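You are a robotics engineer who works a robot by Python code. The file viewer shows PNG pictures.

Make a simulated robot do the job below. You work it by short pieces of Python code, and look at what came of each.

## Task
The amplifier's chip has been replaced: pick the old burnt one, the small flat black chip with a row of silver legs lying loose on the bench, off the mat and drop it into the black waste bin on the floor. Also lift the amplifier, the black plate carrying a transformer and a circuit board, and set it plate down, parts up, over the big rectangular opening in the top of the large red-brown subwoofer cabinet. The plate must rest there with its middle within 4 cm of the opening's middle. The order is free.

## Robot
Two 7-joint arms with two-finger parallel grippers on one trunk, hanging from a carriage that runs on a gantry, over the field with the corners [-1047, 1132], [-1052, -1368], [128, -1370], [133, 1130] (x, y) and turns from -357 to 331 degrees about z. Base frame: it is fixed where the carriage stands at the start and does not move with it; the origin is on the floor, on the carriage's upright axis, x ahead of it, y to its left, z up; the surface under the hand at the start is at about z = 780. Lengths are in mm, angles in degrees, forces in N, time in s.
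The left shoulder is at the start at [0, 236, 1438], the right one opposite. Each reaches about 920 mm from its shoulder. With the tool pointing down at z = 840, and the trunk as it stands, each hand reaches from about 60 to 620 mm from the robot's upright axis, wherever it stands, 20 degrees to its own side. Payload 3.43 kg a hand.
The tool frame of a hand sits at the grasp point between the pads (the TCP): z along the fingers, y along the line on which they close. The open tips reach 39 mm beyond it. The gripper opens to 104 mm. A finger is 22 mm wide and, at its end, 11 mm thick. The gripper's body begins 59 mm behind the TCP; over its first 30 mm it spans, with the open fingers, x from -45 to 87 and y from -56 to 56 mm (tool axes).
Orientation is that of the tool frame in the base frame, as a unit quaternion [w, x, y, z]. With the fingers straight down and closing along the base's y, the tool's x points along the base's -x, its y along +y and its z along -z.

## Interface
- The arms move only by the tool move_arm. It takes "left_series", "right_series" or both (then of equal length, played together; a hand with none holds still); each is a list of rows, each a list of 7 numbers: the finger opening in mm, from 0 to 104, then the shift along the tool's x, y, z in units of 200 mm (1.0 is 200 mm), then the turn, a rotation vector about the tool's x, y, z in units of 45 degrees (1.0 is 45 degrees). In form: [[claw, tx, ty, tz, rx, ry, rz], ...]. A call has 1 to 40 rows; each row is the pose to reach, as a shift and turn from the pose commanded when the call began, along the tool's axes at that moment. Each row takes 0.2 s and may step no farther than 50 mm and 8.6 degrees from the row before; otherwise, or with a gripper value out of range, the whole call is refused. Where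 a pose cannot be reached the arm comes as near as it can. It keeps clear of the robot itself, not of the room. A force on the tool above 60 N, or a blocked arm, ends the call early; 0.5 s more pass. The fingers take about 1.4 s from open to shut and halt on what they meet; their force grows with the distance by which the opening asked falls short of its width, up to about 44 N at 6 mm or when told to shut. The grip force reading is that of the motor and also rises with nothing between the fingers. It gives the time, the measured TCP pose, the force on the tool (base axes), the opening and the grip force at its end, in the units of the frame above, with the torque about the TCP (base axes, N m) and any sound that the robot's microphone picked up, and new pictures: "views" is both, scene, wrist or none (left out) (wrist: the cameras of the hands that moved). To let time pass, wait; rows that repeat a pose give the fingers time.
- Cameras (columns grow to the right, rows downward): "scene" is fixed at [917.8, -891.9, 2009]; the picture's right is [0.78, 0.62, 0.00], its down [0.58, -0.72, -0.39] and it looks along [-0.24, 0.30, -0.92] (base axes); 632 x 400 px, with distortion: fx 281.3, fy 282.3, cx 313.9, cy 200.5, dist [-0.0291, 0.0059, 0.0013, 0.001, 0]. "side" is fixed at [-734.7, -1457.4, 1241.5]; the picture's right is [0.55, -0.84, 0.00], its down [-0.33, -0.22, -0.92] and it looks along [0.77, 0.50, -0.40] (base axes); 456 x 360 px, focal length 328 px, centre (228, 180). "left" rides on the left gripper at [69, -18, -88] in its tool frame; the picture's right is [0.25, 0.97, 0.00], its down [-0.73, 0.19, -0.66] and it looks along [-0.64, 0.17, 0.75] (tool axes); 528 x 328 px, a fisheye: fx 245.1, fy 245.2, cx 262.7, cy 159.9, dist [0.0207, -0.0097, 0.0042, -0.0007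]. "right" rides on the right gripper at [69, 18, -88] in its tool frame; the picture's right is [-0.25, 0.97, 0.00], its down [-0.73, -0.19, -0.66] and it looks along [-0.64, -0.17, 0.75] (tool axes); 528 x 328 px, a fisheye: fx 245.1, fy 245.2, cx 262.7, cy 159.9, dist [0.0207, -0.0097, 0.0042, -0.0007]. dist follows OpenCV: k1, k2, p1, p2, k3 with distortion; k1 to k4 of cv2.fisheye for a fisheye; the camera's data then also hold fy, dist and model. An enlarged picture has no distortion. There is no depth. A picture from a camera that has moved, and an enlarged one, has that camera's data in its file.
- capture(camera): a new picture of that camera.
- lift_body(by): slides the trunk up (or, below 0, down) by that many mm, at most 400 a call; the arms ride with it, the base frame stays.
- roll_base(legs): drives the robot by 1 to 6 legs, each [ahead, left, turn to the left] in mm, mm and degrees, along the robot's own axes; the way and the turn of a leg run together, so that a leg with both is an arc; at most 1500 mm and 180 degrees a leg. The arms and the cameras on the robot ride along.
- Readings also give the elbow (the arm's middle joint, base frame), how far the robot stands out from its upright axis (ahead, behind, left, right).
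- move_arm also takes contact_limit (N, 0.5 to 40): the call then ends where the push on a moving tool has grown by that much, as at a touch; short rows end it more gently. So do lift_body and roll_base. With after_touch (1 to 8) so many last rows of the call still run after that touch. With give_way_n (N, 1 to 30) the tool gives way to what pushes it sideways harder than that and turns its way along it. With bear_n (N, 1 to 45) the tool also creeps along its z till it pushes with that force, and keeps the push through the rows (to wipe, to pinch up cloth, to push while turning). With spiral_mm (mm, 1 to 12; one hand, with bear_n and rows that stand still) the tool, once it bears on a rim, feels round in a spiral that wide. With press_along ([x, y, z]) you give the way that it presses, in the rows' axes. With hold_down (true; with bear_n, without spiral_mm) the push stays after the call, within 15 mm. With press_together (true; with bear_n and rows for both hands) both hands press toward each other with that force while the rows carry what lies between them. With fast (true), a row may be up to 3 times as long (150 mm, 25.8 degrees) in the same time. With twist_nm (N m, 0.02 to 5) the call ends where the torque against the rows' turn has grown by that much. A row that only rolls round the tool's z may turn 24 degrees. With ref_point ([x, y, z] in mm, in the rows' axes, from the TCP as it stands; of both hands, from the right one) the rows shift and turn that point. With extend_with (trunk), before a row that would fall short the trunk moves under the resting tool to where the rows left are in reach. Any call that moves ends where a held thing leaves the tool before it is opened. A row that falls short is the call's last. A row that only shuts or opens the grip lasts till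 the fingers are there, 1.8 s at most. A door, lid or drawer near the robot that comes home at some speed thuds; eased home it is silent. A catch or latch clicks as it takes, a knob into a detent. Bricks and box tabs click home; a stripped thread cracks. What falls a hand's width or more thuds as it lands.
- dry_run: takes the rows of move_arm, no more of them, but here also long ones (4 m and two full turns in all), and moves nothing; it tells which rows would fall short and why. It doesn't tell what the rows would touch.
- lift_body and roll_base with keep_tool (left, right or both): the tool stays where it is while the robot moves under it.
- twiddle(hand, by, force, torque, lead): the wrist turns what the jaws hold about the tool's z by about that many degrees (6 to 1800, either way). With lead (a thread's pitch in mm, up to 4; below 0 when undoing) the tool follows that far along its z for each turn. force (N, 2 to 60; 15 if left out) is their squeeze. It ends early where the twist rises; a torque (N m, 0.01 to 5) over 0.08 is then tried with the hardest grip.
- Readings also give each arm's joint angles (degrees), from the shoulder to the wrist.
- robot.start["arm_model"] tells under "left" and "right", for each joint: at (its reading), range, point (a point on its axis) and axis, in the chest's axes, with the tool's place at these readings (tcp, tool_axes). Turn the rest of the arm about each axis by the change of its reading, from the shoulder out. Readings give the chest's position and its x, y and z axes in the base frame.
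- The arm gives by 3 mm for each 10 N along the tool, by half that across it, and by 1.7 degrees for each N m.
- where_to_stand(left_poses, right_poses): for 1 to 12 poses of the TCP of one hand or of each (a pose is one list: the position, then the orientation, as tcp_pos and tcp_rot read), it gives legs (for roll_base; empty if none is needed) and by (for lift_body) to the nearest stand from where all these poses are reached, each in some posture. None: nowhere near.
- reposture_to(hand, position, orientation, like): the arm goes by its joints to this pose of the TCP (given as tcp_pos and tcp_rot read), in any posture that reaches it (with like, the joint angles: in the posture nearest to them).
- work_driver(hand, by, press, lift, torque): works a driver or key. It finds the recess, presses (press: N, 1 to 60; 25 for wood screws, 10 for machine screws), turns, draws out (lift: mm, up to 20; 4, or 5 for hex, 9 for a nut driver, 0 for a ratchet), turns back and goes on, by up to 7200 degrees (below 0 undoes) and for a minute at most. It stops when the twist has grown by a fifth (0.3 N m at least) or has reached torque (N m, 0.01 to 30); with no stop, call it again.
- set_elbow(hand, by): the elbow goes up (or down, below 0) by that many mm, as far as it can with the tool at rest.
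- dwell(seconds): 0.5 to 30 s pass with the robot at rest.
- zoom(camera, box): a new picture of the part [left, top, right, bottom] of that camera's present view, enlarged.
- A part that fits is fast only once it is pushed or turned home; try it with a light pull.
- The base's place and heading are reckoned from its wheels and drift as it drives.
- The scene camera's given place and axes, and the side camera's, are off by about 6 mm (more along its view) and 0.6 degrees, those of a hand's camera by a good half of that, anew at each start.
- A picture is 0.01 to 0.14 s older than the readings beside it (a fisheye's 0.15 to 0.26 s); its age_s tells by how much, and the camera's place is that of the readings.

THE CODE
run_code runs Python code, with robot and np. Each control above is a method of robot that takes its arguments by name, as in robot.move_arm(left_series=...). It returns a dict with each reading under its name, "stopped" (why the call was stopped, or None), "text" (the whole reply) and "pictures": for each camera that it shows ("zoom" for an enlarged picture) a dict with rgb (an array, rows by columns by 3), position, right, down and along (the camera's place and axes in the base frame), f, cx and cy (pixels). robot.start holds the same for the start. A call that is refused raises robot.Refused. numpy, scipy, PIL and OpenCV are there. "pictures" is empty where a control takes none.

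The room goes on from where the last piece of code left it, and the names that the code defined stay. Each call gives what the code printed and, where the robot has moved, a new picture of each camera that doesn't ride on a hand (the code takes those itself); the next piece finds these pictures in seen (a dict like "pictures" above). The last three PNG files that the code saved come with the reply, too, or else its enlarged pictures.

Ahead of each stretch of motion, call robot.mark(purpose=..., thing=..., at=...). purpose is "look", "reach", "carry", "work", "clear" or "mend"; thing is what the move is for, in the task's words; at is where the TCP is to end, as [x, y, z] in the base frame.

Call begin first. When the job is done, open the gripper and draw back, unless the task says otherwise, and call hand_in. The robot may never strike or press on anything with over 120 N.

Request:
begin()

```text
The code runs in /workdir/runs/start0.
time_s: 0.0
left_tcp_pos: [634.9, 180.3, 1190.6]
left_tcp_rot: [0.0, 0.0, 1.0, 0.0]
left_wrist_force: [-0.5, 0.6, -0.5]
left_ft_torque: [0.0, 0.01, -0.03]
left_grip_width: 103.9
left_grip_force: 0.1
left_joint angles: [-5.0, 59.5, -13.0, 69.9, 111.5, 157.7, 116.5]
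left_elbow: [281.0, 210.6, 1273.3]
right_tcp_pos: [594.3, -280.4, 1145.2]
right_tcp_rot: [0.0, 0.0, 1.0, 0.0]
right_wrist_force: [-0.1, -0.5, 0.6]
right_ft_torque: [-0.01, 0.01, 0.02]
right_grip_width: 103.8
right_grip_force: 0.0
right_joint angles: [4.2, 44.7, -6.1, 78.7, 108.8, 160.7, 104.6]
right_elbow: [242.2, -252.9, 1219.2]
trunk travel left (down, up): [-532.0, 108.0]
robot x, y, heading: [-2.1, -0.8, -0.1]
stands out: [696.0, 94.0, 313.0, 346.0]
chest position: [-0.2, 0.1, 1438.2]
chest axes: [[1.0, 0.0, 0.0], [0.0, 1.0, 0.0], [0.0, 0.0, 1.0]]
at 0 s; pictures: scene, side
```

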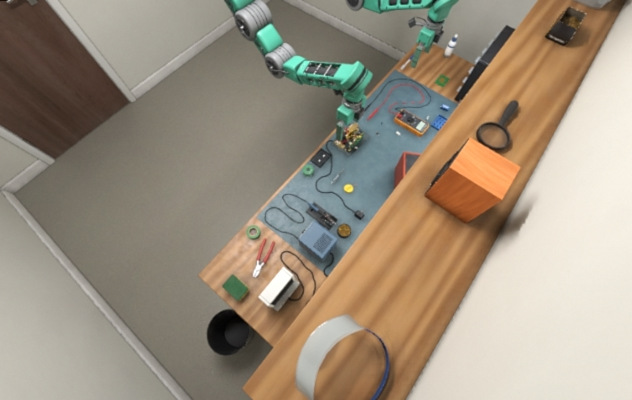

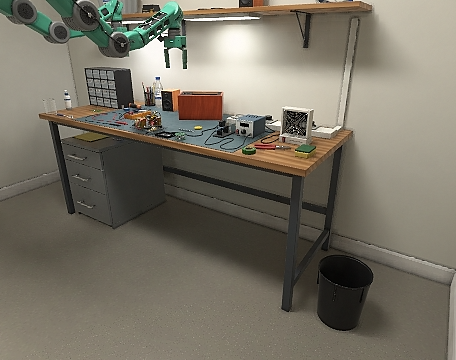

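```python
import numpy as np, cv2
from PIL import Image
print(robot.start.keys())
print(robot.start['arm_model'])
def save(p,name,scale=1):
    im=Image.fromarray(p['rgb'])
    if scale!=1: im=im.resize((int(im.width*scale),int(im.height*scale)),Image.LANCZOS)
    im.save(name)
def meta(p): return {k:v for k,v in p.items() if k!='rgb'}
L0=robot.capture(camera='left')['pictures']['left']
R0=robot.capture(camera='right')['pictures']['right']
print(meta(L0));print(meta(R0))
save(L0,'L0.png',2);save(R0,'R0.png',2)
Z=robot.zoom(camera='scene',box=[300,90,450,220])['pictures']['zoom']
print(meta(Z),Z['rgb'].shape)
save(Z,'Z0.png')
```

```text
dict_keys(['stopped', 'text', 'time_s', 'left_tcp_pos', 'left_tcp_rot', 'left_wrist_force', 'left_ft_torque', 'left_grip_width', 'left_grip_force', 'left_joint angles', 'left_elbow', 'right_tcp_pos', 'right_tcp_rot', 'right_wrist_force', 'right_ft_torque', 'right_grip_width', 'right_grip_force', 'right_joint angles', 'right_elbow', 'trunk travel left (down, up)', 'robot x, y, heading', 'stands out', 'chest position', 'chest axes', 'pictures', 'arm_model'])
{'left': {'at': [-4.99, 59.47, -13.02, 69.9, 111.5, 157.7, 116.49], 'range': [[-107.0, 107.0], [-66.0, 124.0], [-26.0, 95.0], [2.0, 147.0], [-164.0, 164.0], [-164.0, 164.0], [-172.0, 172.0]], 'point': [[0.0, 235.9, 102.8], [0.0, 235.9, 0.0], [138.7, 223.8, -82.1], [281.2, 211.4, -166.4], [405.4, 200.5, -146.5], [634.1, 180.6, -32.9], [634.1, 180.6, -102.9]], 'axis': [[0.0, 0.0, 1.0], [-0.0869, -0.9962, 0.0], [-0.0869, -0.9962, 0.0], [-0.0869, -0.9962, 0.0], [-0.8928, 0.0779, -0.4437], [-0.7751, 0.3862, 0.5001], [-0.0001, 0.0, 1.0]], 'slides': [False, False, False, False, False, False, False], 'tcp': [634.1, 180.6, -247.4], 'tool_axes': [[-1.0, 0.0, -0.0001], [0.0, 1.0, 0.0], [0.0001, 0.0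, -1.0]]}, 'right': {'at': [4.2, 44.69, -6.13, 78.68, 108.79, 160.69, 104.59], 'range': [[-107.0, 107.0], [-66.0, 124.0], [-26.0, 95.0], [2.0, 147.0], [-164.0, 164.0], [-164.0, 164.0], [-172.0, 172.0]], 'point': [[0.0, -235.9, 102.8], [0.0, -235.9, 0.0], [113.4, -244.2, -114.9], [243.2, -253.8, -218.0], [367.2, -262.9, -196.2], [594.3, -279.6, -79.0], [594.3, -279.5, -149.0]], 'axis': [[0.0, 0.0, -1.0], [-0.0732, -0.9973, 0.0], [-0.0732, -0.9973, 0.0], [-0.0732, -0.9973, 0.0], [0.8868, -0.0651, 0.4576], [0.8381, 0.2181, -0.5], [0.0001, 0.0001, -1.0]], 'slides': [False, False, False, False, False, False, False], 'tcp': [594.3, -279.5, -293.5], 'tool_axes': [[-1.0, 0.0001, -0.0001], [0.0001, 1.0, 0.0001], [0.0001, 0.0001, -1.0]]}}
{'position': array([ 565.5,  162.8, 1279. ]), 'right': array([-0.254 ,  0.9672,  0.0014]), 'down': array([0.7284, 0.1903, 0.6582]), 'along': array([ 0.6363,  0.1682, -0.7529]), 'f': 245.1, 'cx': 262.7, 'cy': 159.9, 'fy': 245.2, 'dist': array([ 0.0207, -0.0097,  0.0042, -0.0007]), 'model': 'fisheye', 'age_s': 0.185}
{'position': array([ 524.8, -260.5, 1232.3]), 'right': array([ 0.2527,  0.9676, -0.0013]), 'down': array([ 0.7299, -0.1898,  0.6567]), 'along': array([ 0.6352, -0.1668, -0.7542]), 'f': 245.1, 'cx': 262.7, 'cy': 159.9, 'fy': 245.2, 'dist': array([ 0.0207, -0.0097,  0.0042, -0.0007]), 'model': 'fisheye', 'age_s': 0.216}
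{'position': array([ 917.8, -891.9, 2009. ]), 'right': array([0.7808, 0.6248, 0.    ]), 'down': array([ 0.5757, -0.7194, -0.3886]), 'along': array([-0.2428,  0.3034, -0.9214]), 'f': 850.2, 'cx': 129.4, 'cy': 336.8, 'age_s': 0.117} (396, 632, 3)
at 0 s; pictures: L0.png, R0.png, Z0.png
```

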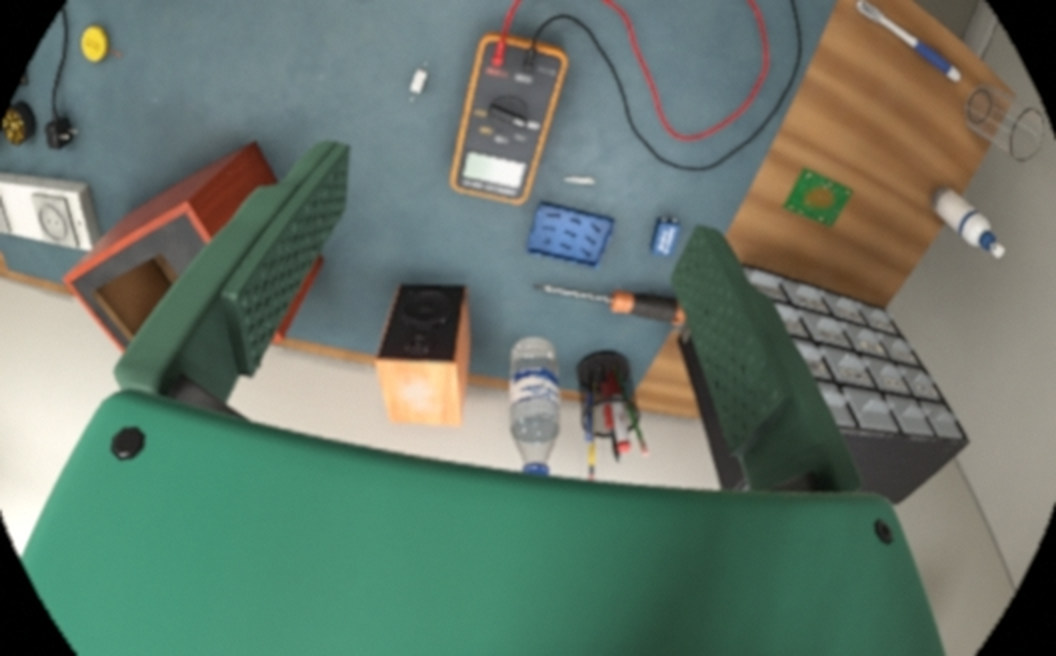

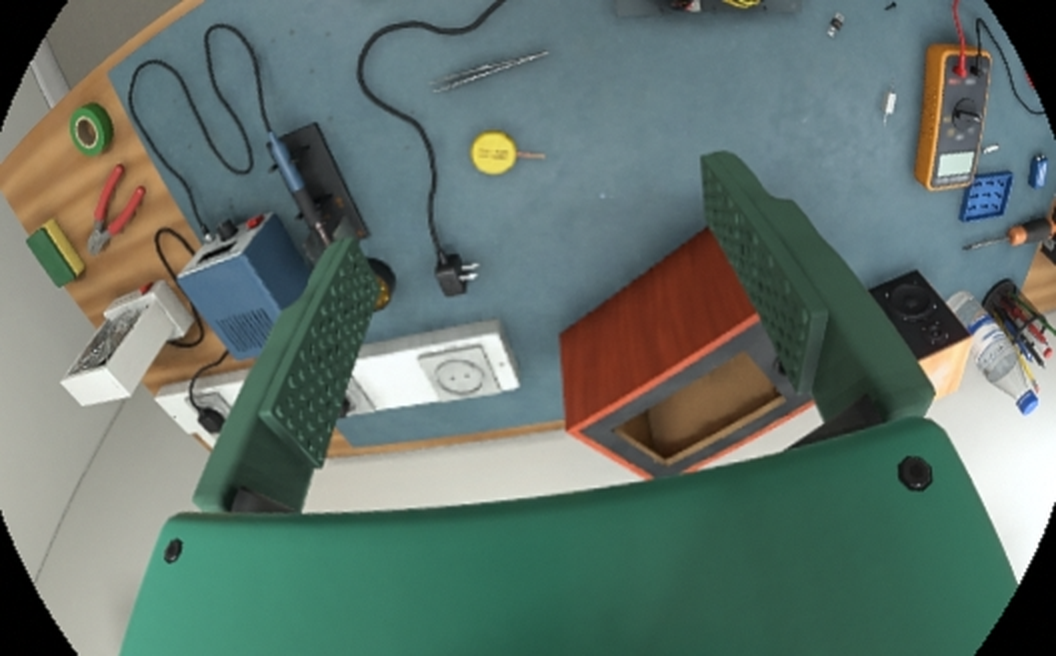

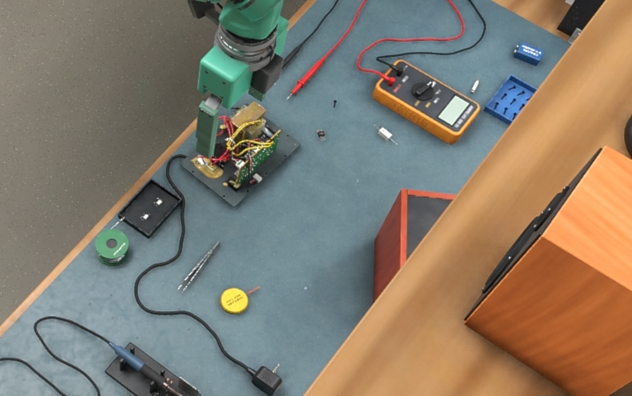

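```python
def zoom(cam,box,name,scale=1):
    p=robot.zoom(camera=cam,box=box)['pictures']['zoom']
    save(p,name,scale); print(name,p['rgb'].shape,meta(p)); return p
Za=zoom('scene',[325,112,385,162],'Za.png',2)
Zb=zoom('side',[110,95,190,150],'Zb.png',2)
Zc=zoom('scene',[290,135,360,195],'Zc.png',2)
```

```text
Za.png (396, 632, 3) {'position': array([ 917.8, -891.9, 2009. ]), 'right': array([0.7808, 0.6248, 0.    ]), 'down': array([ 0.5757, -0.7194, -0.3886]), 'along': array([-0.2428,  0.3034, -0.9214]), 'f': 2212.7, 'cx': -8.6, 'cy': 697.7, 'age_s': 0.117}
Zb.png (360, 456, 3) {'position': array([ -734.7, -1457.4,  1241.5]), 'right': array([ 0.5458, -0.8379,  0.    ]), 'down': array([-0.3321, -0.2163, -0.9181]), 'along': array([ 0.7693,  0.5011, -0.3964]), 'f': 1869.8, 'cx': 672.6, 'cy': 507.8, 'age_s': 0.134}
Zc.png (396, 632, 3) {'position': array([ 917.8, -891.9, 2009. ]), 'right': array([0.7808, 0.6248, 0.    ]), 'down': array([ 0.5757, -0.7194, -0.3886]), 'along': array([-0.2428,  0.3034, -0.9214]), 'f': 1856.3, 'cx': 242.5, 'cy': 431.8, 'age_s': 0.117}
at 0 s; pictures: Za.png, Zb.png, Zc.png
```

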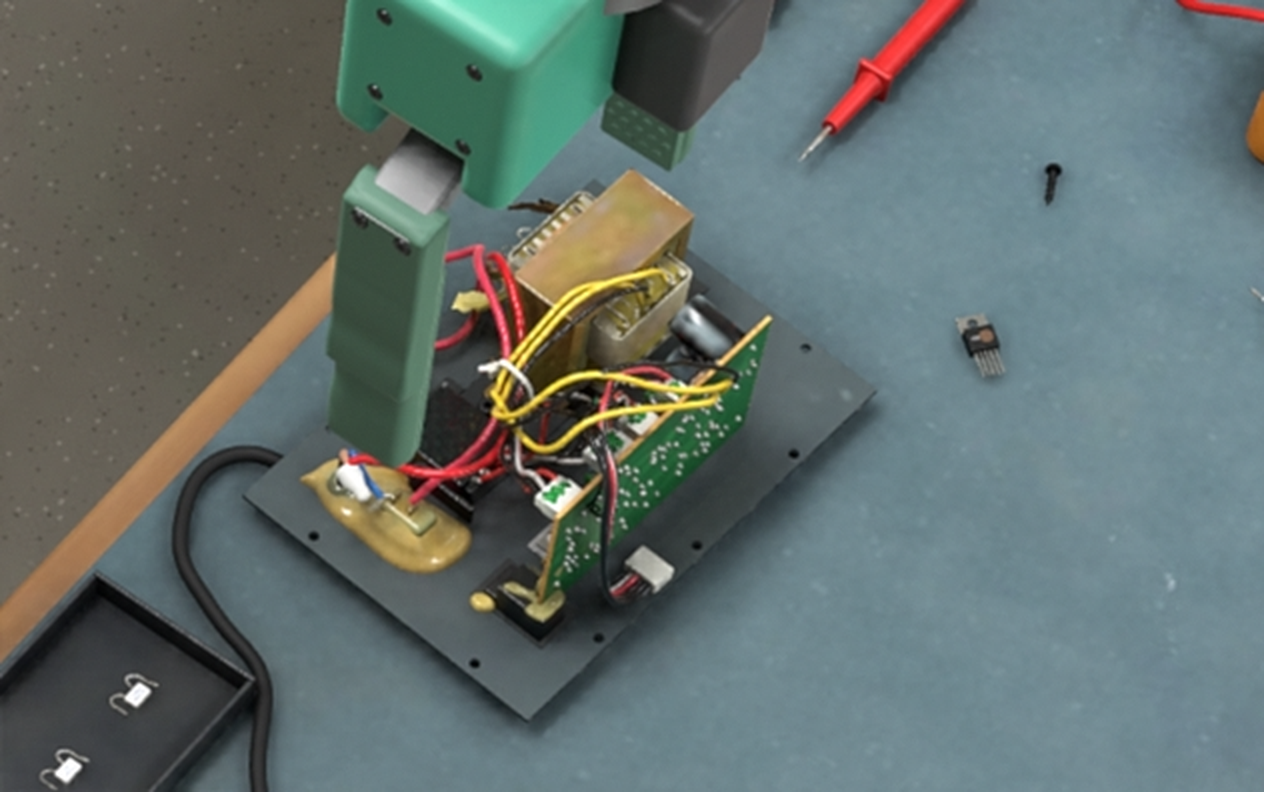

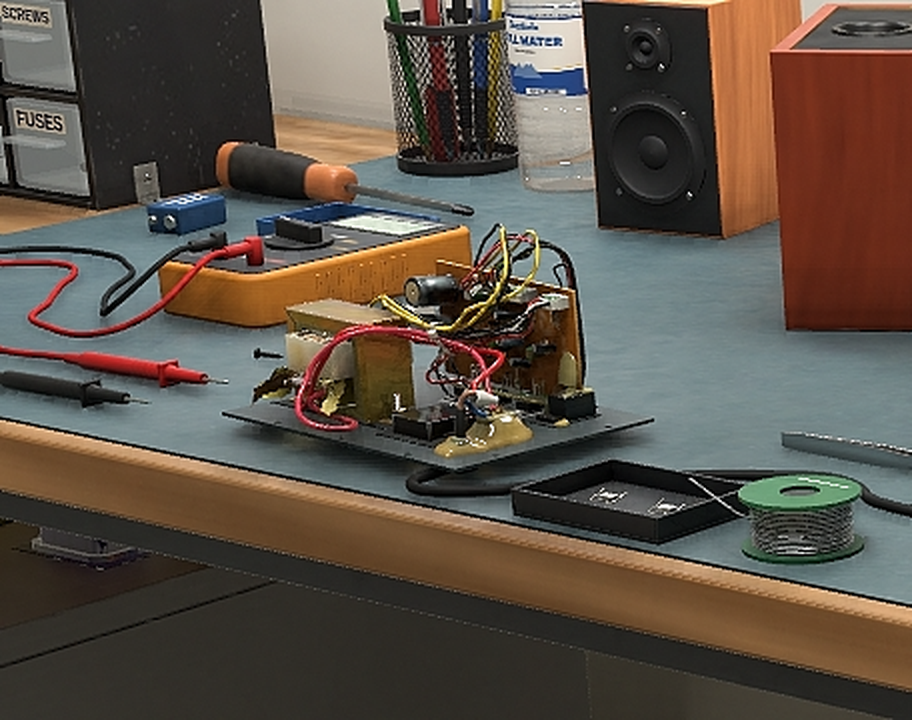

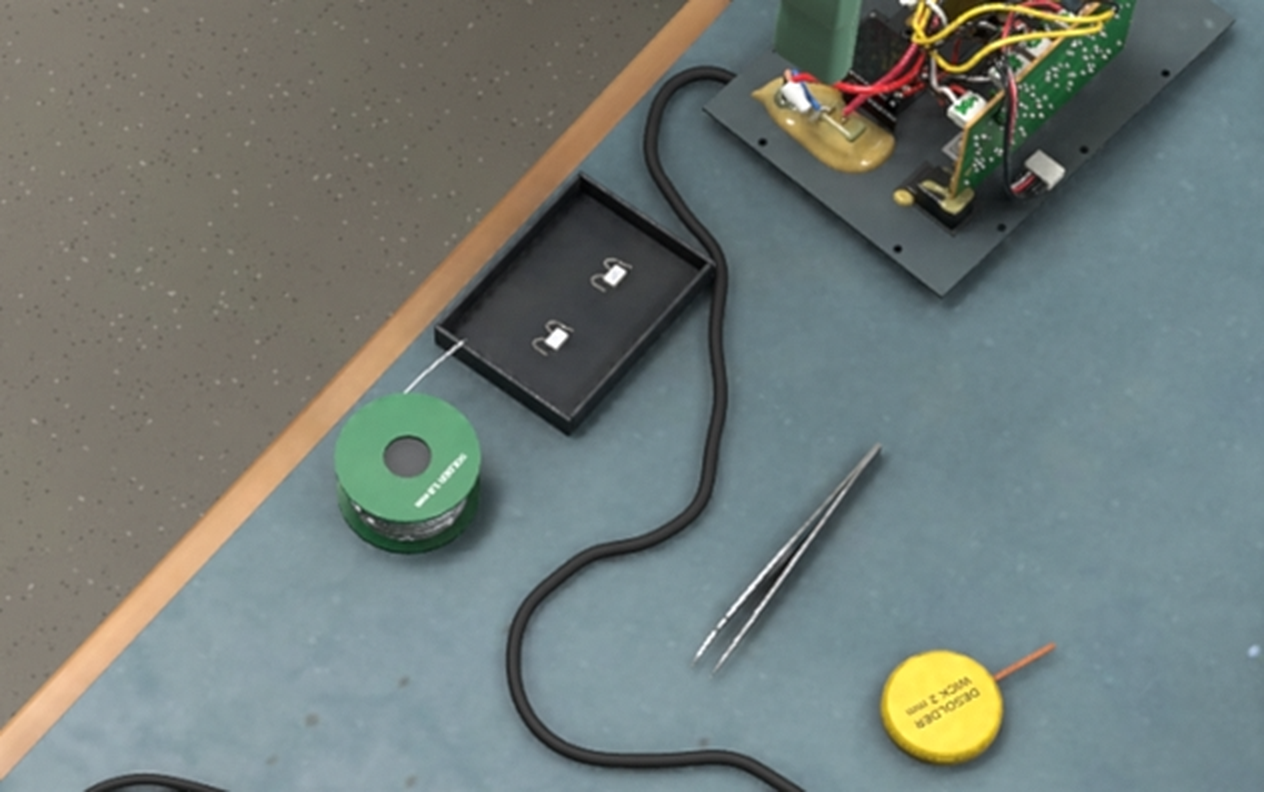

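```python
def ray(p,u,v,scale=1):
    if scale!=1:
        u=(u+0.5)/scale-0.5; v=(v+0.5)/scale-0.5
    fx=p['f']; fy=p.get('fy',fx)
    if 'dist' in p and p.get('dist') is not None:
        K=np.array([[fx,0,p['cx']],[0,fy,p['cy']],[0,0,1.]])
        pt=np.array([[[u,v]]],float)
        if p.get('model')=='fisheye':
            x,y=cv2.fisheye.undistortPoints(pt,K,np.array(p['dist'],float))[0,0]
        else:
            x,y=cv2.undistortPoints(pt,K,np.array(p['dist'],float))[0,0]
    else:
        x=(u-p['cx'])/fx; y=(v-p['cy'])/fy
    d=np.array(p['right'])*x+np.array(p['down'])*y+np.array(p['along'])
    return np.array(p['position'],float),d/np.linalg.norm(d)
def onz(p,u,v,z,scale=1):
    o,d=ray(p,u,v,scale); return o+d*(z-o[2])/d[2]
def tri(*rays):
    A=np.zeros((3,3));b=np.zeros(3)
    for o,d in rays:
        M=np.eye(3)-np.outer(d,d);A+=M;b+=M@o
    x=np.linalg.solve(A,b)
    return x,[float(np.linalg.norm(np.cross(x-o,d))) for o,d in rays]
def proj(p,X,scale=1):
    X=np.atleast_2d(np.array(X,float))-np.array(p['position'])
    c=np.stack([X@np.array(p['right']),X@np.array(p['down']),X@np.array(p['along'])],1)
    fx=p['f']; fy=p.get('fy',fx)
    K=np.array([[fx,0,p['cx']],[0,fy,p['cy']],[0,0,1.]])
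    if 'dist' in p:
        if p.get('model')=='fisheye':
            uv=cv2.fisheye.projectPoints(c[None],np.zeros(3),np.zeros(3),K,np.array(p['dist'],float))[0][0]
        else:
            uv=cv2.projectPoints(c,np.zeros(3),np.zeros(3),K,np.array(p['dist'],float))[0][:,0]
    else:
        uv=np.stack([c[:,0]/c[:,2]*fx+p['cx'],c[:,1]/c[:,2]*fy+p['cy']],1)
    return (uv+0.5)*scale-0.5
np.set_printoptions(precision=1,suppress=True)
# plate corners
print(tri(ray(Za,245,497,2),ray(Zb,459,470,2)))
print(tri(ray(Za,528,719,2),ray(Zb,654,420,2)))
print('transformer top', tri(ray(Za,514,275,2),ray(Zb,356,340,2)))
print('probe tip', tri(ray(Za,801,159,2),ray(Zb,228,382,2)))
print('screw head', tri(ray(Za,1053,170,2),ray(Zb,257,353,2)))
print('spool top', tri(ray(Zc,407,457,2),ray(Zb,800,491,2)))
print('tray corner', tri(ray(Zc,581,176,2),ray(Zb,514,488,2)), tri(ray(Zc,436,328,2),ray(Zb,658,519,2)),tri(ray(Zc,714,264,2),ray(Zb,617,461,2)))
print('chip',onz(Za,980,343,783,2))
Zd=zoom('side',[160,80,240,135],'Zd.png',2)
Ze=zoom('scene',[375,135,445,195],'Ze.png',2)
Zf=zoom('right',[260,100,430,260],'Zf.png',2)
```

```text
(array([ 462.4, -185.4,  785.3]), [0.10209091577987042, 0.10209091577969444])
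(array([ 584.1, -195. ,  784.2]), [0.19043843883958753, 0.1904384388395009])
transformer top (array([495.1, -88.4, 828.1]), [0.7599330822911661, 0.7599330822908601])
probe tip (array([526.5,  43.1, 783.2]), [0.05303926951771793, 0.053039269517818566])
screw head (array([594.4,  97.8, 777.4]), [0.35790062846973963, 0.3579006284696368])
spool top (array([ 474.5, -384.4,  802. ]), [0.6044869756035449, 0.6044869756033852])
tray corner (array([ 443.9, -240.5,  788.7]), [0.8784051860428064, 0.8784051860427438]) (array([ 442.9, -328.5,  788.2]), [0.5407883271157231, 0.5407883271156311]) (array([ 508.8, -240.7,  787.6]), [0.5980095141090781, 0.5980095141092172])
chip [616.2  18.1 783. ]
Zd.png (360, 456, 3) {'position': array([ -734.7, -1457.4,  1241.5]), 'right': array([ 0.5, -0.8,  0. ]), 'down': array([-0.3, -0.2, -0.9]), 'along': array([ 0.8,  0.5, -0.4]), 'f': 1869.8, 'cx': 387.6, 'cy': 593.2, 'age_s': 0.134}
Ze.png (396, 632, 3) {'position': array([ 917.8, -891.9, 2009. ]), 'right': array([0.8, 0.6, 0. ]), 'down': array([ 0.6, -0.7, -0.4]), 'along': array([-0.2,  0.3, -0.9]), 'f': 1846.0, 'cx': -317.8, 'cy': 432.1, 'age_s': 0.117}
Zf.png (528, 528, 3) {'position': array([ 524.8, -260.5, 1232.3]), 'right': array([ 0.3,  1. , -0. ]), 'down': array([ 0.7, -0.2,  0.7]), 'along': array([ 0.6, -0.2, -0.8]), 'f': 604.9, 'cx': 6.7, 'cy': 197.1, 'age_s': 0.216}
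at 0 s; pictures: Zd.png, Ze.png, Zf.png
```

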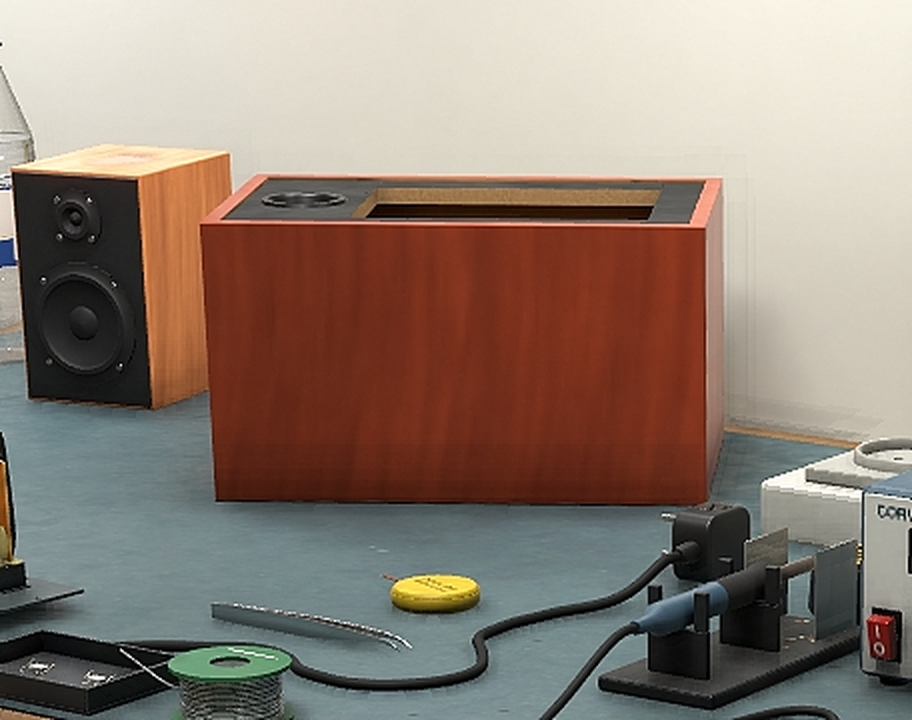

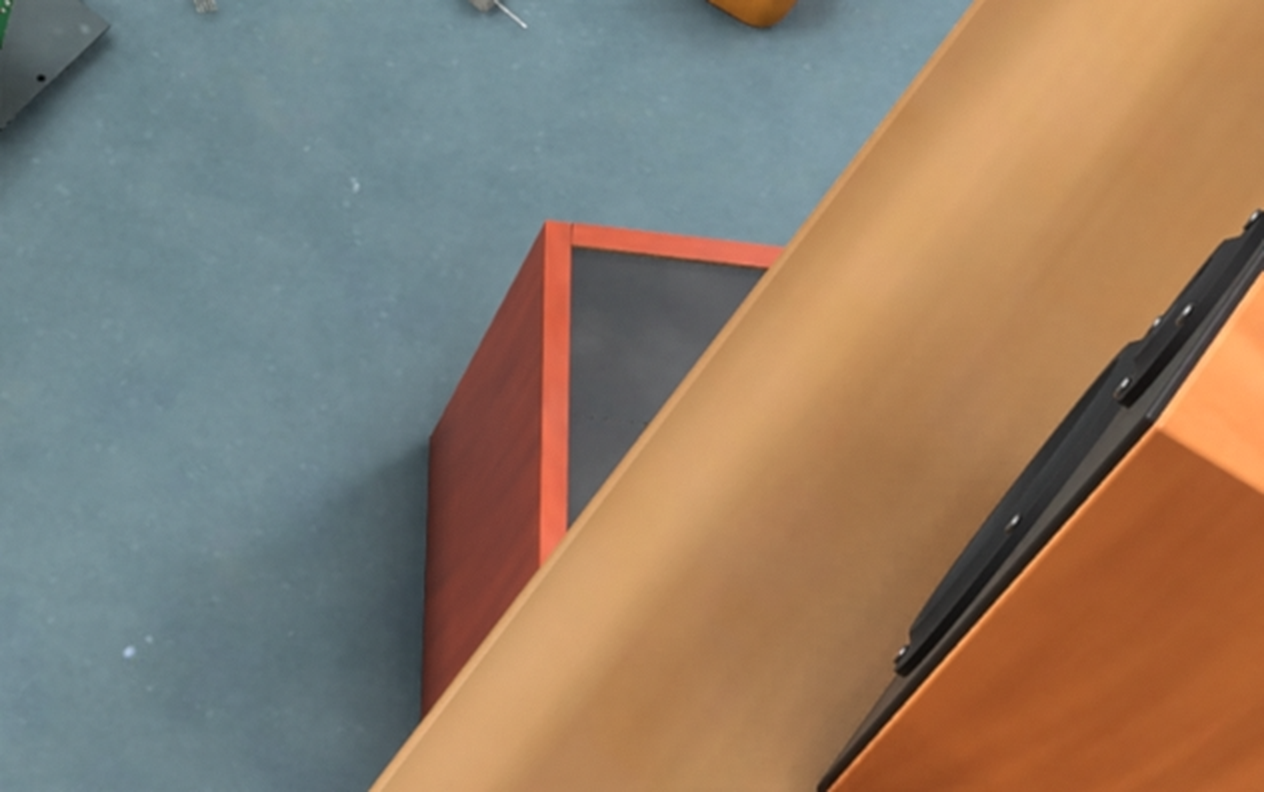

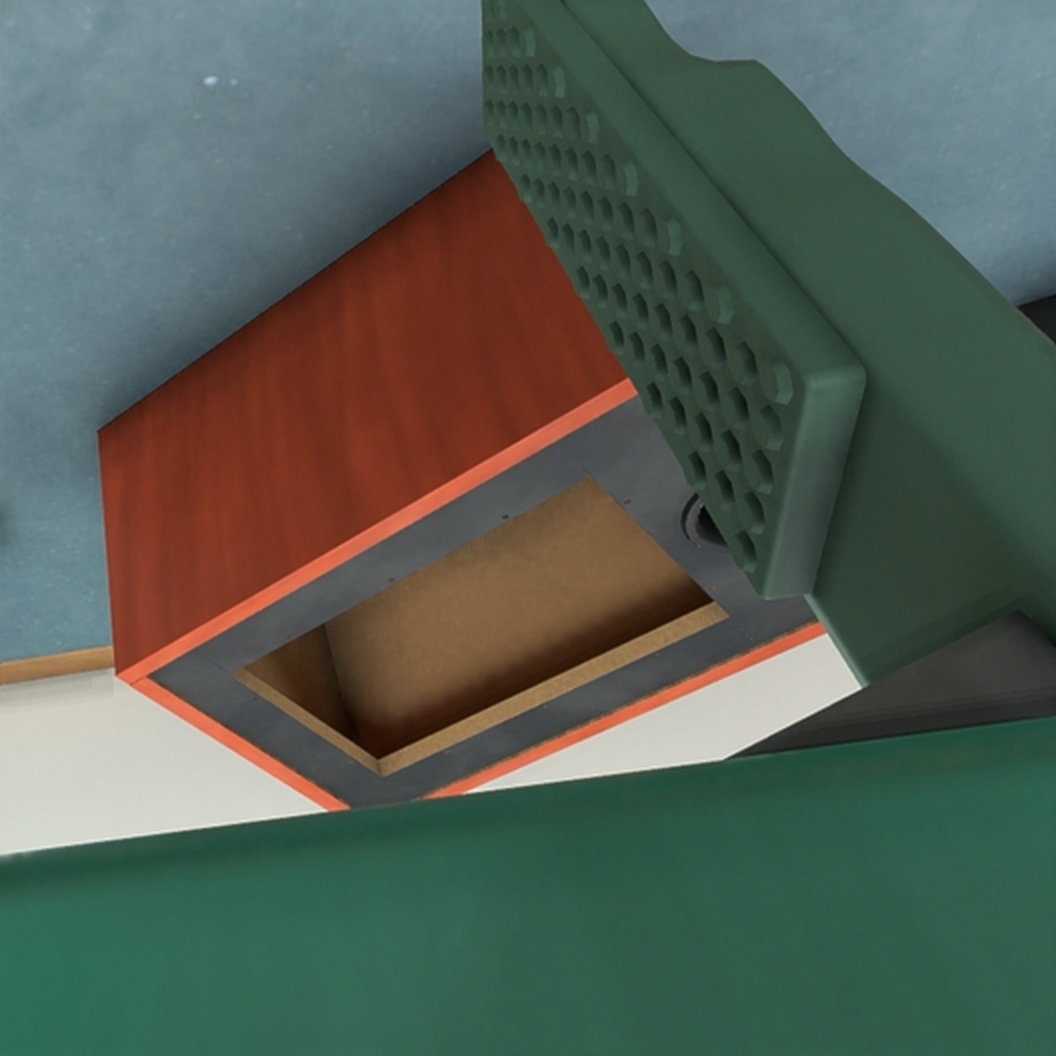

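```python
np.set_printoptions(precision=2,suppress=True)
print('cab top near-left', tri(ray(Ze,546,222,2),ray(Zd,201,224,2)))
print('cab bot near-left', tri(ray(Ze,430,437,2),ray(Zd,217,499,2)))
print('cab top near-right', tri(ray(Zf,117,676,2),ray(Zd,706,226,2)))
print('cab bot near-right', tri(ray(Zf,98,433,2),ray(Zd,708,503,2)))
print('open far-left', tri(ray(Zf,729,616,2),ray(Zd,377,187,2)))
print('open far-right', tri(ray(Zf,384,777,2),ray(Zd,661,190,2)))
print('open near-right', tri(ray(Zf,233,673,2),ray(Zd,648,221,2)))
print('open near-left', tri(ray(Zf,589,476,2),ray(Zd,351,217,2)))
for z in (915,920,925):
  print(z,[onz(Zf,u,v,z,2) for u,v in [(729,616),(384,777),(233,673),(589,476),(117,676)]])
Zg=zoom('side',[100,0,400,100],'Zg.png',2)
Zh=zoom('side',[300,240,400,340],'Zh.png',2)
Zi=zoom('scene',[190,290,290,370],'Zi.png',2)
```

```text
cab top near-left (array([799.38, -92.89, 923.24]), [0.2767059367258995, 0.2767059367259172])
cab bot near-left (array([799.07, -93.5 , 775.4 ]), [0.292604361595294, 0.2926043615952162])
cab top near-right (array([ 941.45, -323.98,  925.57]), [3.1625163240998813, 3.162516324100004])
cab bot near-right (array([ 941.48, -324.17,  776.66]), [2.858093147235788, 2.8580931472359423])
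open far-left (array([970.82, -78.2 , 921.4 ]), [2.7115473685584965, 2.711547368558652])
open far-right (array([1051.06, -219.78,  922.9 ]), [4.083404500118482, 4.083404500118579])
open near-right (array([ 955.8 , -276.75,  922.35]), [3.387250678356898, 3.3872506783568235])
open near-left (array([ 874.07, -137.01,  921.72]), [2.005821965976806, 2.005821965976777])
915 [array([983.67, -75.36, 915.  ]), array([1071.82, -220.35,  915.  ]), array([ 971.2 , -279.02,  915.  ]), array([ 883.93, -135.31,  915.  ]), array([ 960.68, -328.26,  915.  ])]
920 [array([976.44, -78.28, 920.  ]), array([1063.2 , -220.98,  920.  ]), array([ 964.17, -278.73,  920.  ]), array([ 878.27, -137.28,  920.  ]), array([ 953.81, -327.19,  920.  ])]
925 [array([969.2, -81.2, 925. ]), array([1054.58, -221.61,  925.  ]), array([ 957.13, -278.44,  925.  ]), array([ 872.61, -139.25,  925.  ]), array([ 946.94, -326.12,  925.  ])]
Zg.png (360, 456, 3) {'position': array([ -734.7, -1457.4,  1241.5]), 'right': array([ 0.55, -0.84,  0.  ]), 'down': array([-0.33, -0.22, -0.92]), 'along': array([ 0.77,  0.5 , -0.4 ]), 'f': 498.6, 'cx': 194.6, 'cy': 273.6, 'age_s': 0.134}
Zh.png (360, 456, 3) {'position': array([ -734.7, -1457.4,  1241.5]), 'right': array([ 0.55, -0.84,  0.  ]), 'down': array([-0.33, -0.22, -0.92]), 'along': array([ 0.77,  0.5 , -0.4 ]), 'f': 1180.9, 'cx': -211.2, 'cy': -216.0, 'age_s': 0.134}
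Zi.png (396, 632, 3) {'position': array([ 917.8, -891.9, 2009. ]), 'right': array([0.78, 0.62, 0.  ]), 'down': array([ 0.58, -0.72, -0.39]), 'along': array([-0.24,  0.3 , -0.92]), 'f': 1362.2, 'cx': 678.7, 'cy': -432.9, 'age_s': 0.117}
at 0 s; pictures: Zg.png, Zh.png, Zi.png
```

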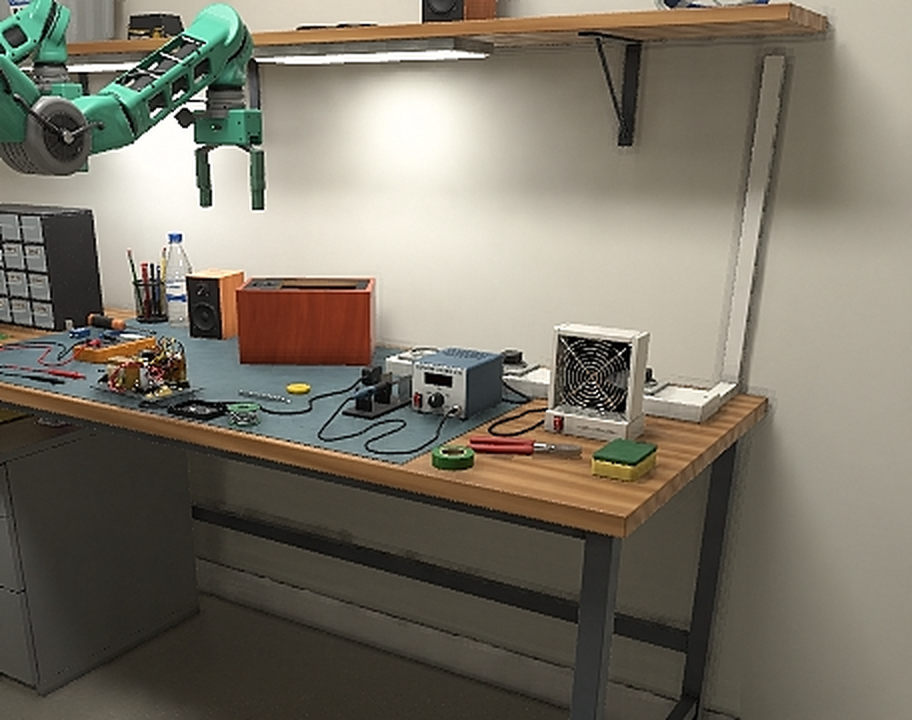

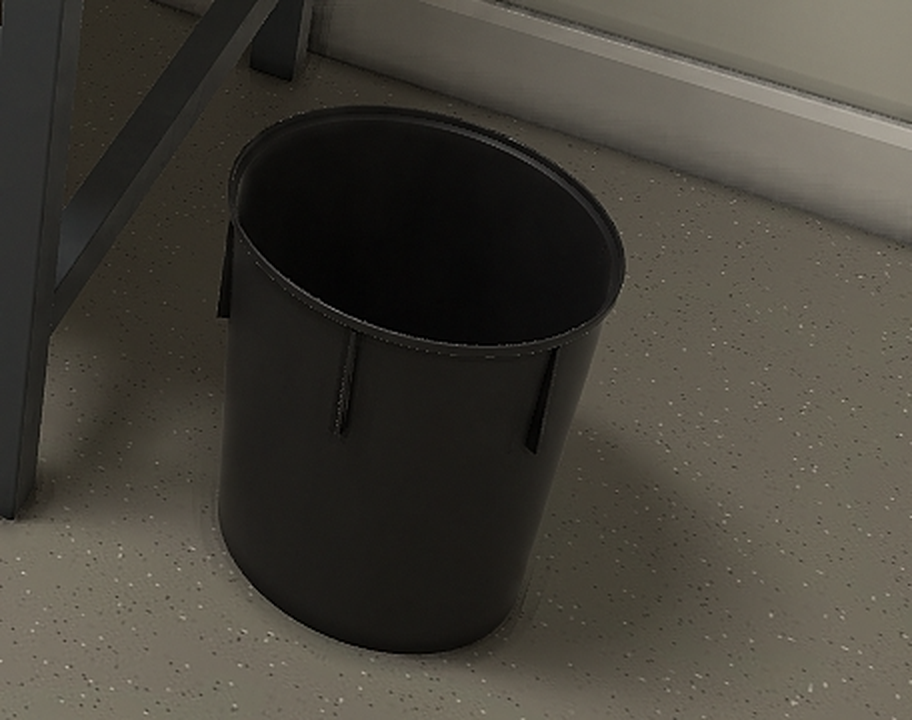

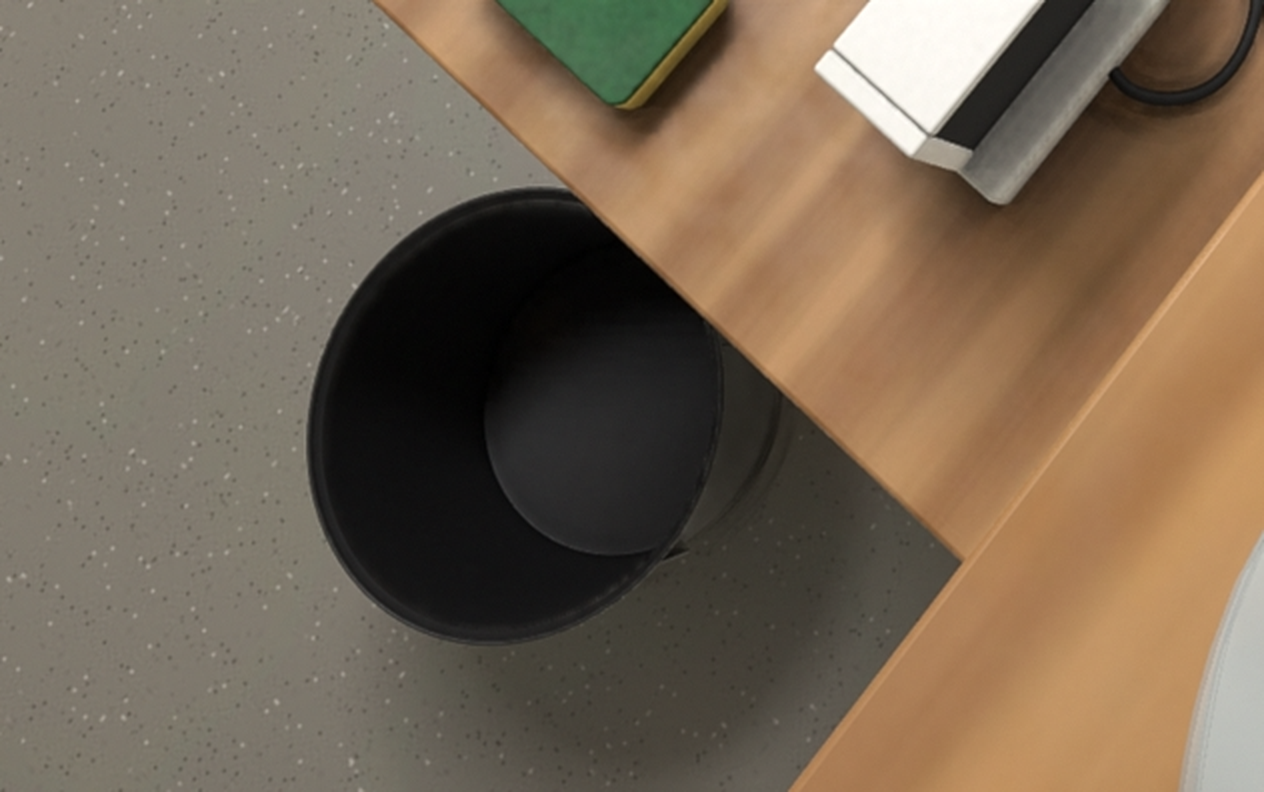

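```python
from scipy.optimize import least_squares
ph=[(229,195),(260,132),(360,104),(480,124),(580,182),(626,260),(590,333),(480,358),(350,329),(260,265)]
pi_=[(307,440),(335,325),(420,225),(530,186),(722,370),(700,495),(620,600),(500,645),(380,605),(325,525)]
def res(q):
    r=[]
    for P,pts in((Zh,ph),(Zi,pi_)):
        for u,v in pts:
            X=onz(P,u,v,q[2],2); r.append(np.hypot(X[0]-q[0],X[1]-q[1])-q[3])
    return r
s=least_squares(res,[700,-1200,280,120]);print(s.x,np.round(s.fun,1))
S0=robot.capture(camera='scene')['pictures']['scene']; D0=robot.capture(camera='side')['pictures']['side']
print('bench corner',tri(ray(S0,199,275),ray(Zg,626,517,2)))
print('shelf corner',tri(ray(S0,244,388),ray(Zg,788,4,2)))
print('bench edge', onz(Zi,375,0,775,2),onz(Zi,962,560,775,2))
print('shelf edge', [onz(S0,u,v,1400) for u,v in [(244,388),(400,180),(538,0)]])
Zj=zoom('side',[120,0,280,60],'Zj.png',2)
Zk=zoom('scene',[352,122,382,146],'Zk.png',2)
Zl=zoom('scene',[300,150,400,240],'Zl.png',2)
```

```text
[  577.39 -1246.45   264.21   121.55] [-0.   1.9  2.8  2.2 -1.  -3.4 -1.3  1.6  3.8  1.9  0.3 -1.  -2.2 -3.3
 -3.9 -2.1  0.9  1.9  1.4 -0.4]
bench corner (array([  421.39, -1065.26,   773.37]), [1.1153345588755377, 1.1153345588755792])
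shelf corner (array([  889.28, -1065.68,  1387.15]), [3.550966438347004, 3.5509664383470003])
bench edge [  514.3  -1069.65   775.  ] [  857.37 -1071.57   775.  ]
shelf edge [array([  890.54, -1065.63,  1400.  ]), array([ 886.91, -518.55, 1400.  ]), array([ 893.25,  388.98, 1400.  ])]
Zj.png (360, 456, 3) {'position': array([ -734.7, -1457.4,  1241.5]), 'right': array([ 0.55, -0.84,  0.  ]), 'down': array([-0.33, -0.22, -0.92]), 'along': array([ 0.77,  0.5 , -0.4 ]), 'f': 934.9, 'cx': 307.8, 'cy': 513.0, 'age_s': 0.134}
Zk.png (396, 632, 3) {'position': array([ 917.8, -891.9, 2009. ]), 'right': array([0.78, 0.62, 0.  ]), 'down': array([ 0.58, -0.72, -0.39]), 'along': array([-0.24,  0.3 , -0.92]), 'f': 4275.6, 'cx': -493.6, 'cy': 1209.0, 'age_s': 0.117}
Zl.png (396, 632, 3) {'position': array([ 917.8, -891.9, 2009. ]), 'right': array([0.78, 0.62, 0.  ]), 'down': array([ 0.58, -0.72, -0.39]), 'along': array([-0.24,  0.3 , -0.92]), 'f': 1237.6, 'cx': 156.6, 'cy': 222.4, 'age_s': 0.117}
at 0 s; pictures: Zj.png, Zk.png, Zl.png
```

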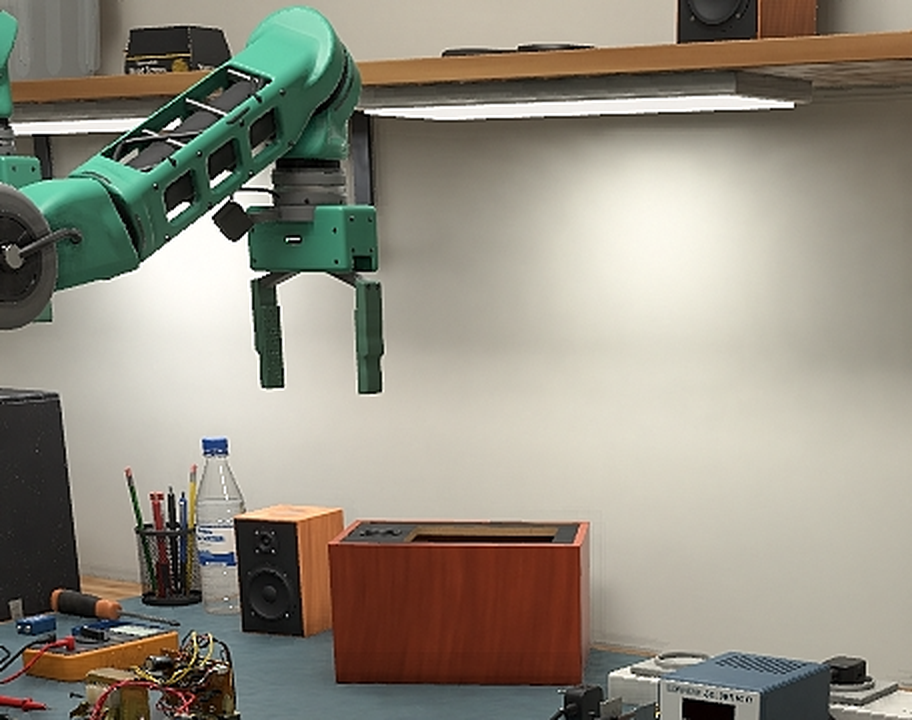

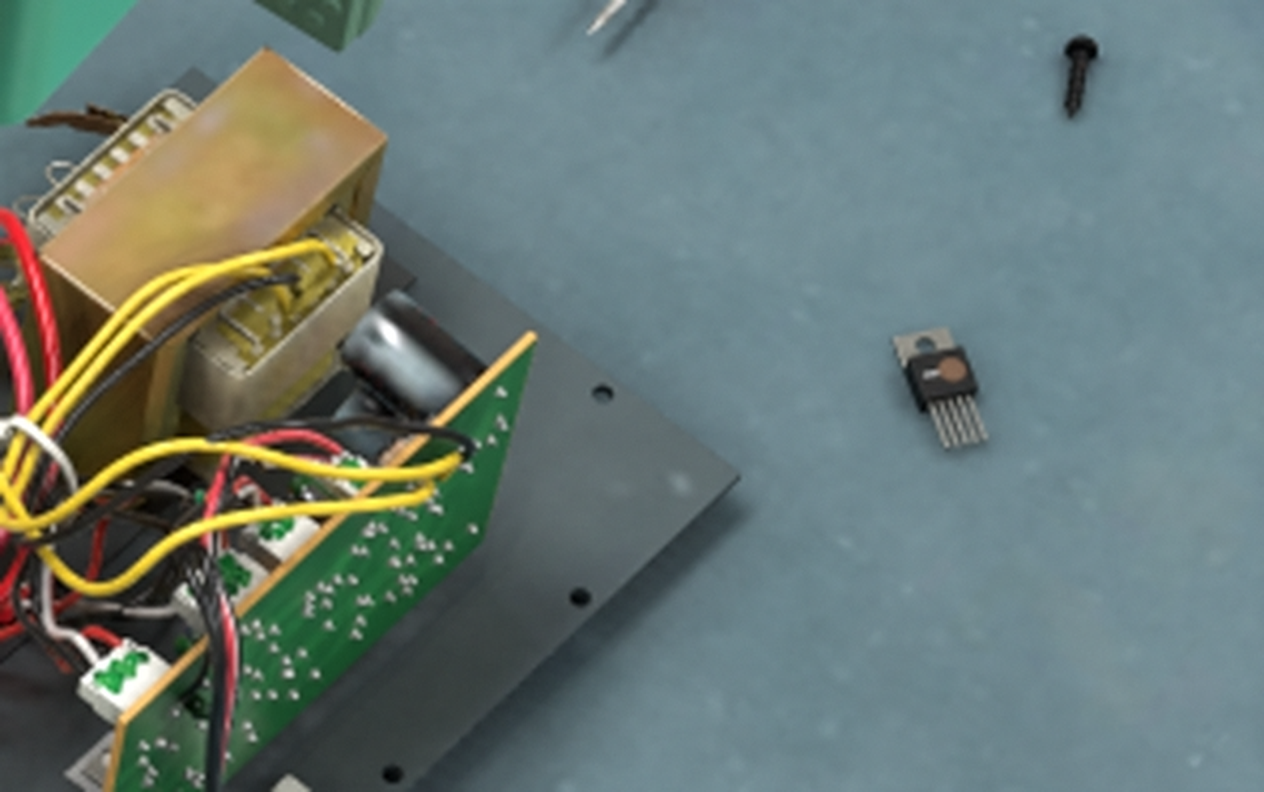

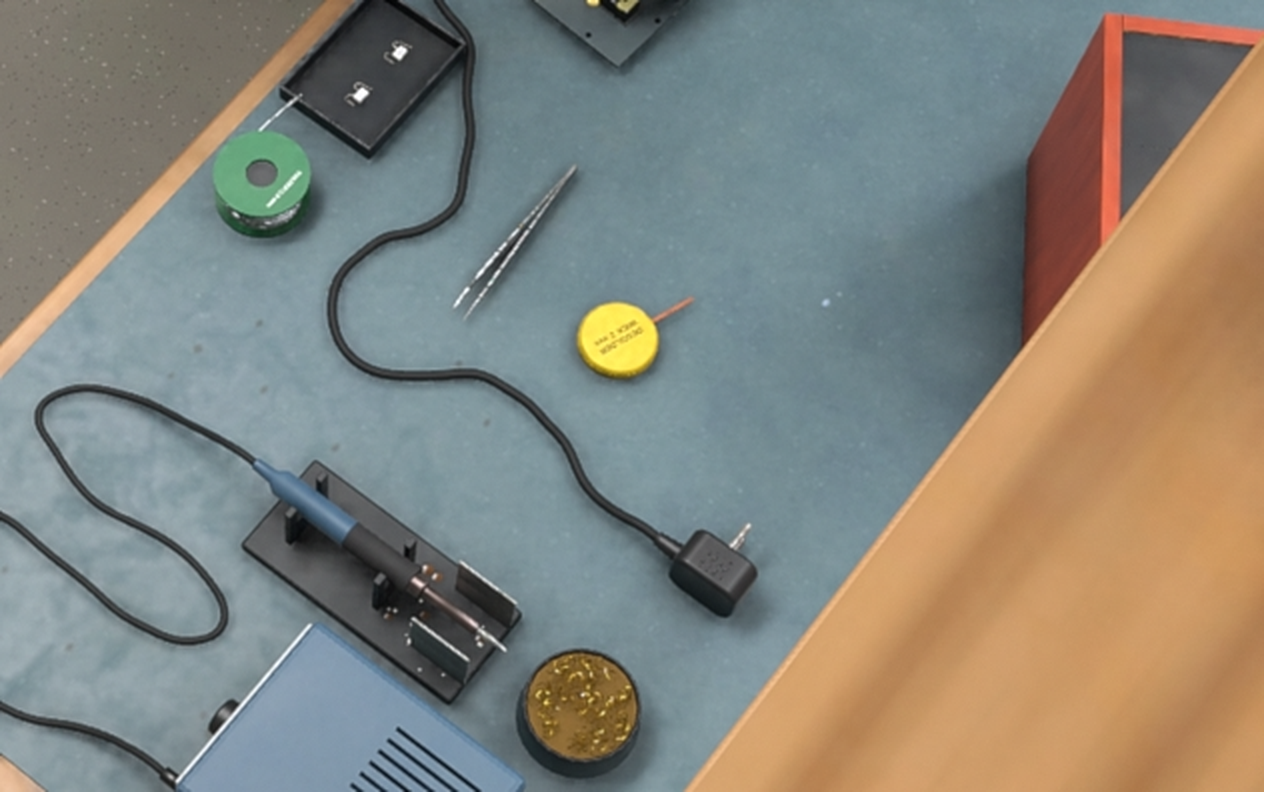

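```python
print('plate',[onz(Za,u,v,785,2) for u,v in [(245,497),(528,719),(877,392),(596,180)]])
print('plate k',onz(Zk,741,477,785,2),onz(Zk,193,67,785,2))
print('trafo top',[onz(Zk,u,v,828,2) for u,v in [(41,257),(266,47),(388,136),(160,345)]])
print('trafo far corner',tri(ray(Zk,266,47,2),ray(Zb,287,309,2)))
print('plate left corner',tri(ray(Zk,193,67,2),ray(Zb,222,414,2)))
print('pcb top',tri(ray(Zk,533,333,2),ray(Zb,437,261,2)),tri(ray(Zk,122,718,2),ray(Zb,576,290,2)))
print('chip',[onz(Zk,u,v,z,2) for u,v,z in [(893,337,777),(946,327,777),(945,447,778),(987,439,778),(908,357,780),(965,346,780),(976,389,780),(919,399,780)]])
cord=[onz(Zc,u,v,778,2) for u,v in [(735,77),(680,80),(650,140),(680,210),(720,270),(718,420),(700,505),(640,543),(570,565),(520,620),(515,700),(570,755),(720,758)]]+[onz(Zl,u,v,778,2) for u,v in [(540,415),(580,480),(660,540)]]
cord=np.array(cord);print(cord, np.linalg.norm(np.diff(cord,axis=0),axis=1).sum())
print('plug',onz(Zl,715,565,800,2),'wick',onz(Zl,618,338,783,2),'tweez',onz(Zl,575,167,778,2),onz(Zl,460,312,778,2))
# lamp
for x in (920,950,1000):
    o,d=ray(Zj,738,97,2); print('lamp bottom front', o+d*(x-o[0])/d[0], end=' '); o,d=ray(Zj,735,72,2); print('top',o+d*(x-o[0])/d[0])
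o,d=ray(Zj,735,68,2); print('shelf under',o+d*(890-o[0])/d[0]);o,d=ray(Zj,735,43,2); print('shelf top',o+d*(890-o[0])/d[0])
o,d=ray(Zj,305,6,2); print('wrist top',o+d*(-280-o[1])/d[1])
print('room corner',onz(D0,450,285,0), onz(D0,455,340,0))
Zm=zoom('side',[122,108,172,145],'Zm.png',2.5)
```

```text
plate [array([ 462.23, -185.11,  785.  ]), array([ 584.45, -195.61,  785.  ]), array([600.92, -21.14, 785.  ]), array([477.75,  -9.07, 785.  ])]
plate k [600.84 -20.77 785.  ] [476.92  -9.18 785.  ]
trafo top [array([495.31, -87.99, 828.  ]), array([499.65, -29.06, 828.  ]), array([526.46, -31.27, 828.  ]), array([521.32, -90.04, 828.  ])]
trafo far corner (array([502.32, -34.44, 834.89]), [0.32631341241780576, 0.326313412417846])
plate left corner (array([476.73,  -8.8 , 784.39]), [0.047503961193140085, 0.04750396119289843])
pcb top (array([574.94, -64.35, 848.92]), [0.27646478437797406, 0.27646478437780475]) (array([ 565.96, -166.98,  848.37]), [0.32405942484797406, 0.3240594248482114])
chip [array([602.95,  25.77, 777.  ]), array([608.98,  33.3 , 777.  ]), array([623.08,  11.44, 778.  ]), array([627.83,  17.37, 778.  ]), array([608.09,  21.65, 780.  ]), array([614.54,  29.77, 780.  ]), array([621.03,  23.43, 780.  ]), array([614.48,  15.51, 780.  ])]
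[[ 459.48 -161.37  778.  ]
 [ 443.36 -176.07  778.  ]
 [ 451.25 -205.66  778.  ]
 [ 480.03 -223.85  778.  ]
 [ 508.61 -235.74  778.  ]
 [ 548.09 -288.89  778.  ]
 [ 564.9  -322.12  778.  ]
 [ 557.15 -348.88  778.  ]
 [ 542.44 -372.48  778.  ]
 [ 542.12 -402.02  778.  ]
 [ 561.06 -428.81  778.  ]
 [ 590.5  -433.63  778.  ]
 [ 633.9  -400.44  778.  ]
 [ 678.14 -395.91  778.  ]
 [ 717.61 -413.05  778.  ]
 [ 771.16 -414.25  778.  ]] 564.4258161413786
plug [ 804.17 -416.23  800.  ] wick [ 685.   -334.31  783.  ] tweez [ 602.09 -260.42  778.  ] [ 606.58 -373.69  778.  ]
lamp bottom front [ 920.   -512.32 1343.85] top [ 920.   -508.58 1364.34]
lamp bottom front [ 950.   -495.19 1345.71] top [ 950.   -491.38 1366.57]
lamp bottom front [1000.   -466.63 1348.8 ] top [1000.   -462.71 1370.28]
shelf under [ 890.   -525.69 1365.3 ]
shelf top [ 890.   -525.12 1385.12]
wrist top [ 599.75 -280.   1403.98]
room corner [ 1122.06 -1700.66     0.  ] [  713.82 -1728.42     0.  ]
Zm.png (360, 456, 3) {'position': array([ -734.7, -1457.4,  1241.5]), 'right': array([ 0.55, -0.84,  0.  ]), 'down': array([-0.33, -0.22, -0.92]), 'along': array([ 0.77,  0.5 , -0.4 ]), 'f': 2991.7, 'cx': 966.7, 'cy': 667.9, 'age_s': 0.134}
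at 0 s; pictures: Zm.png
```

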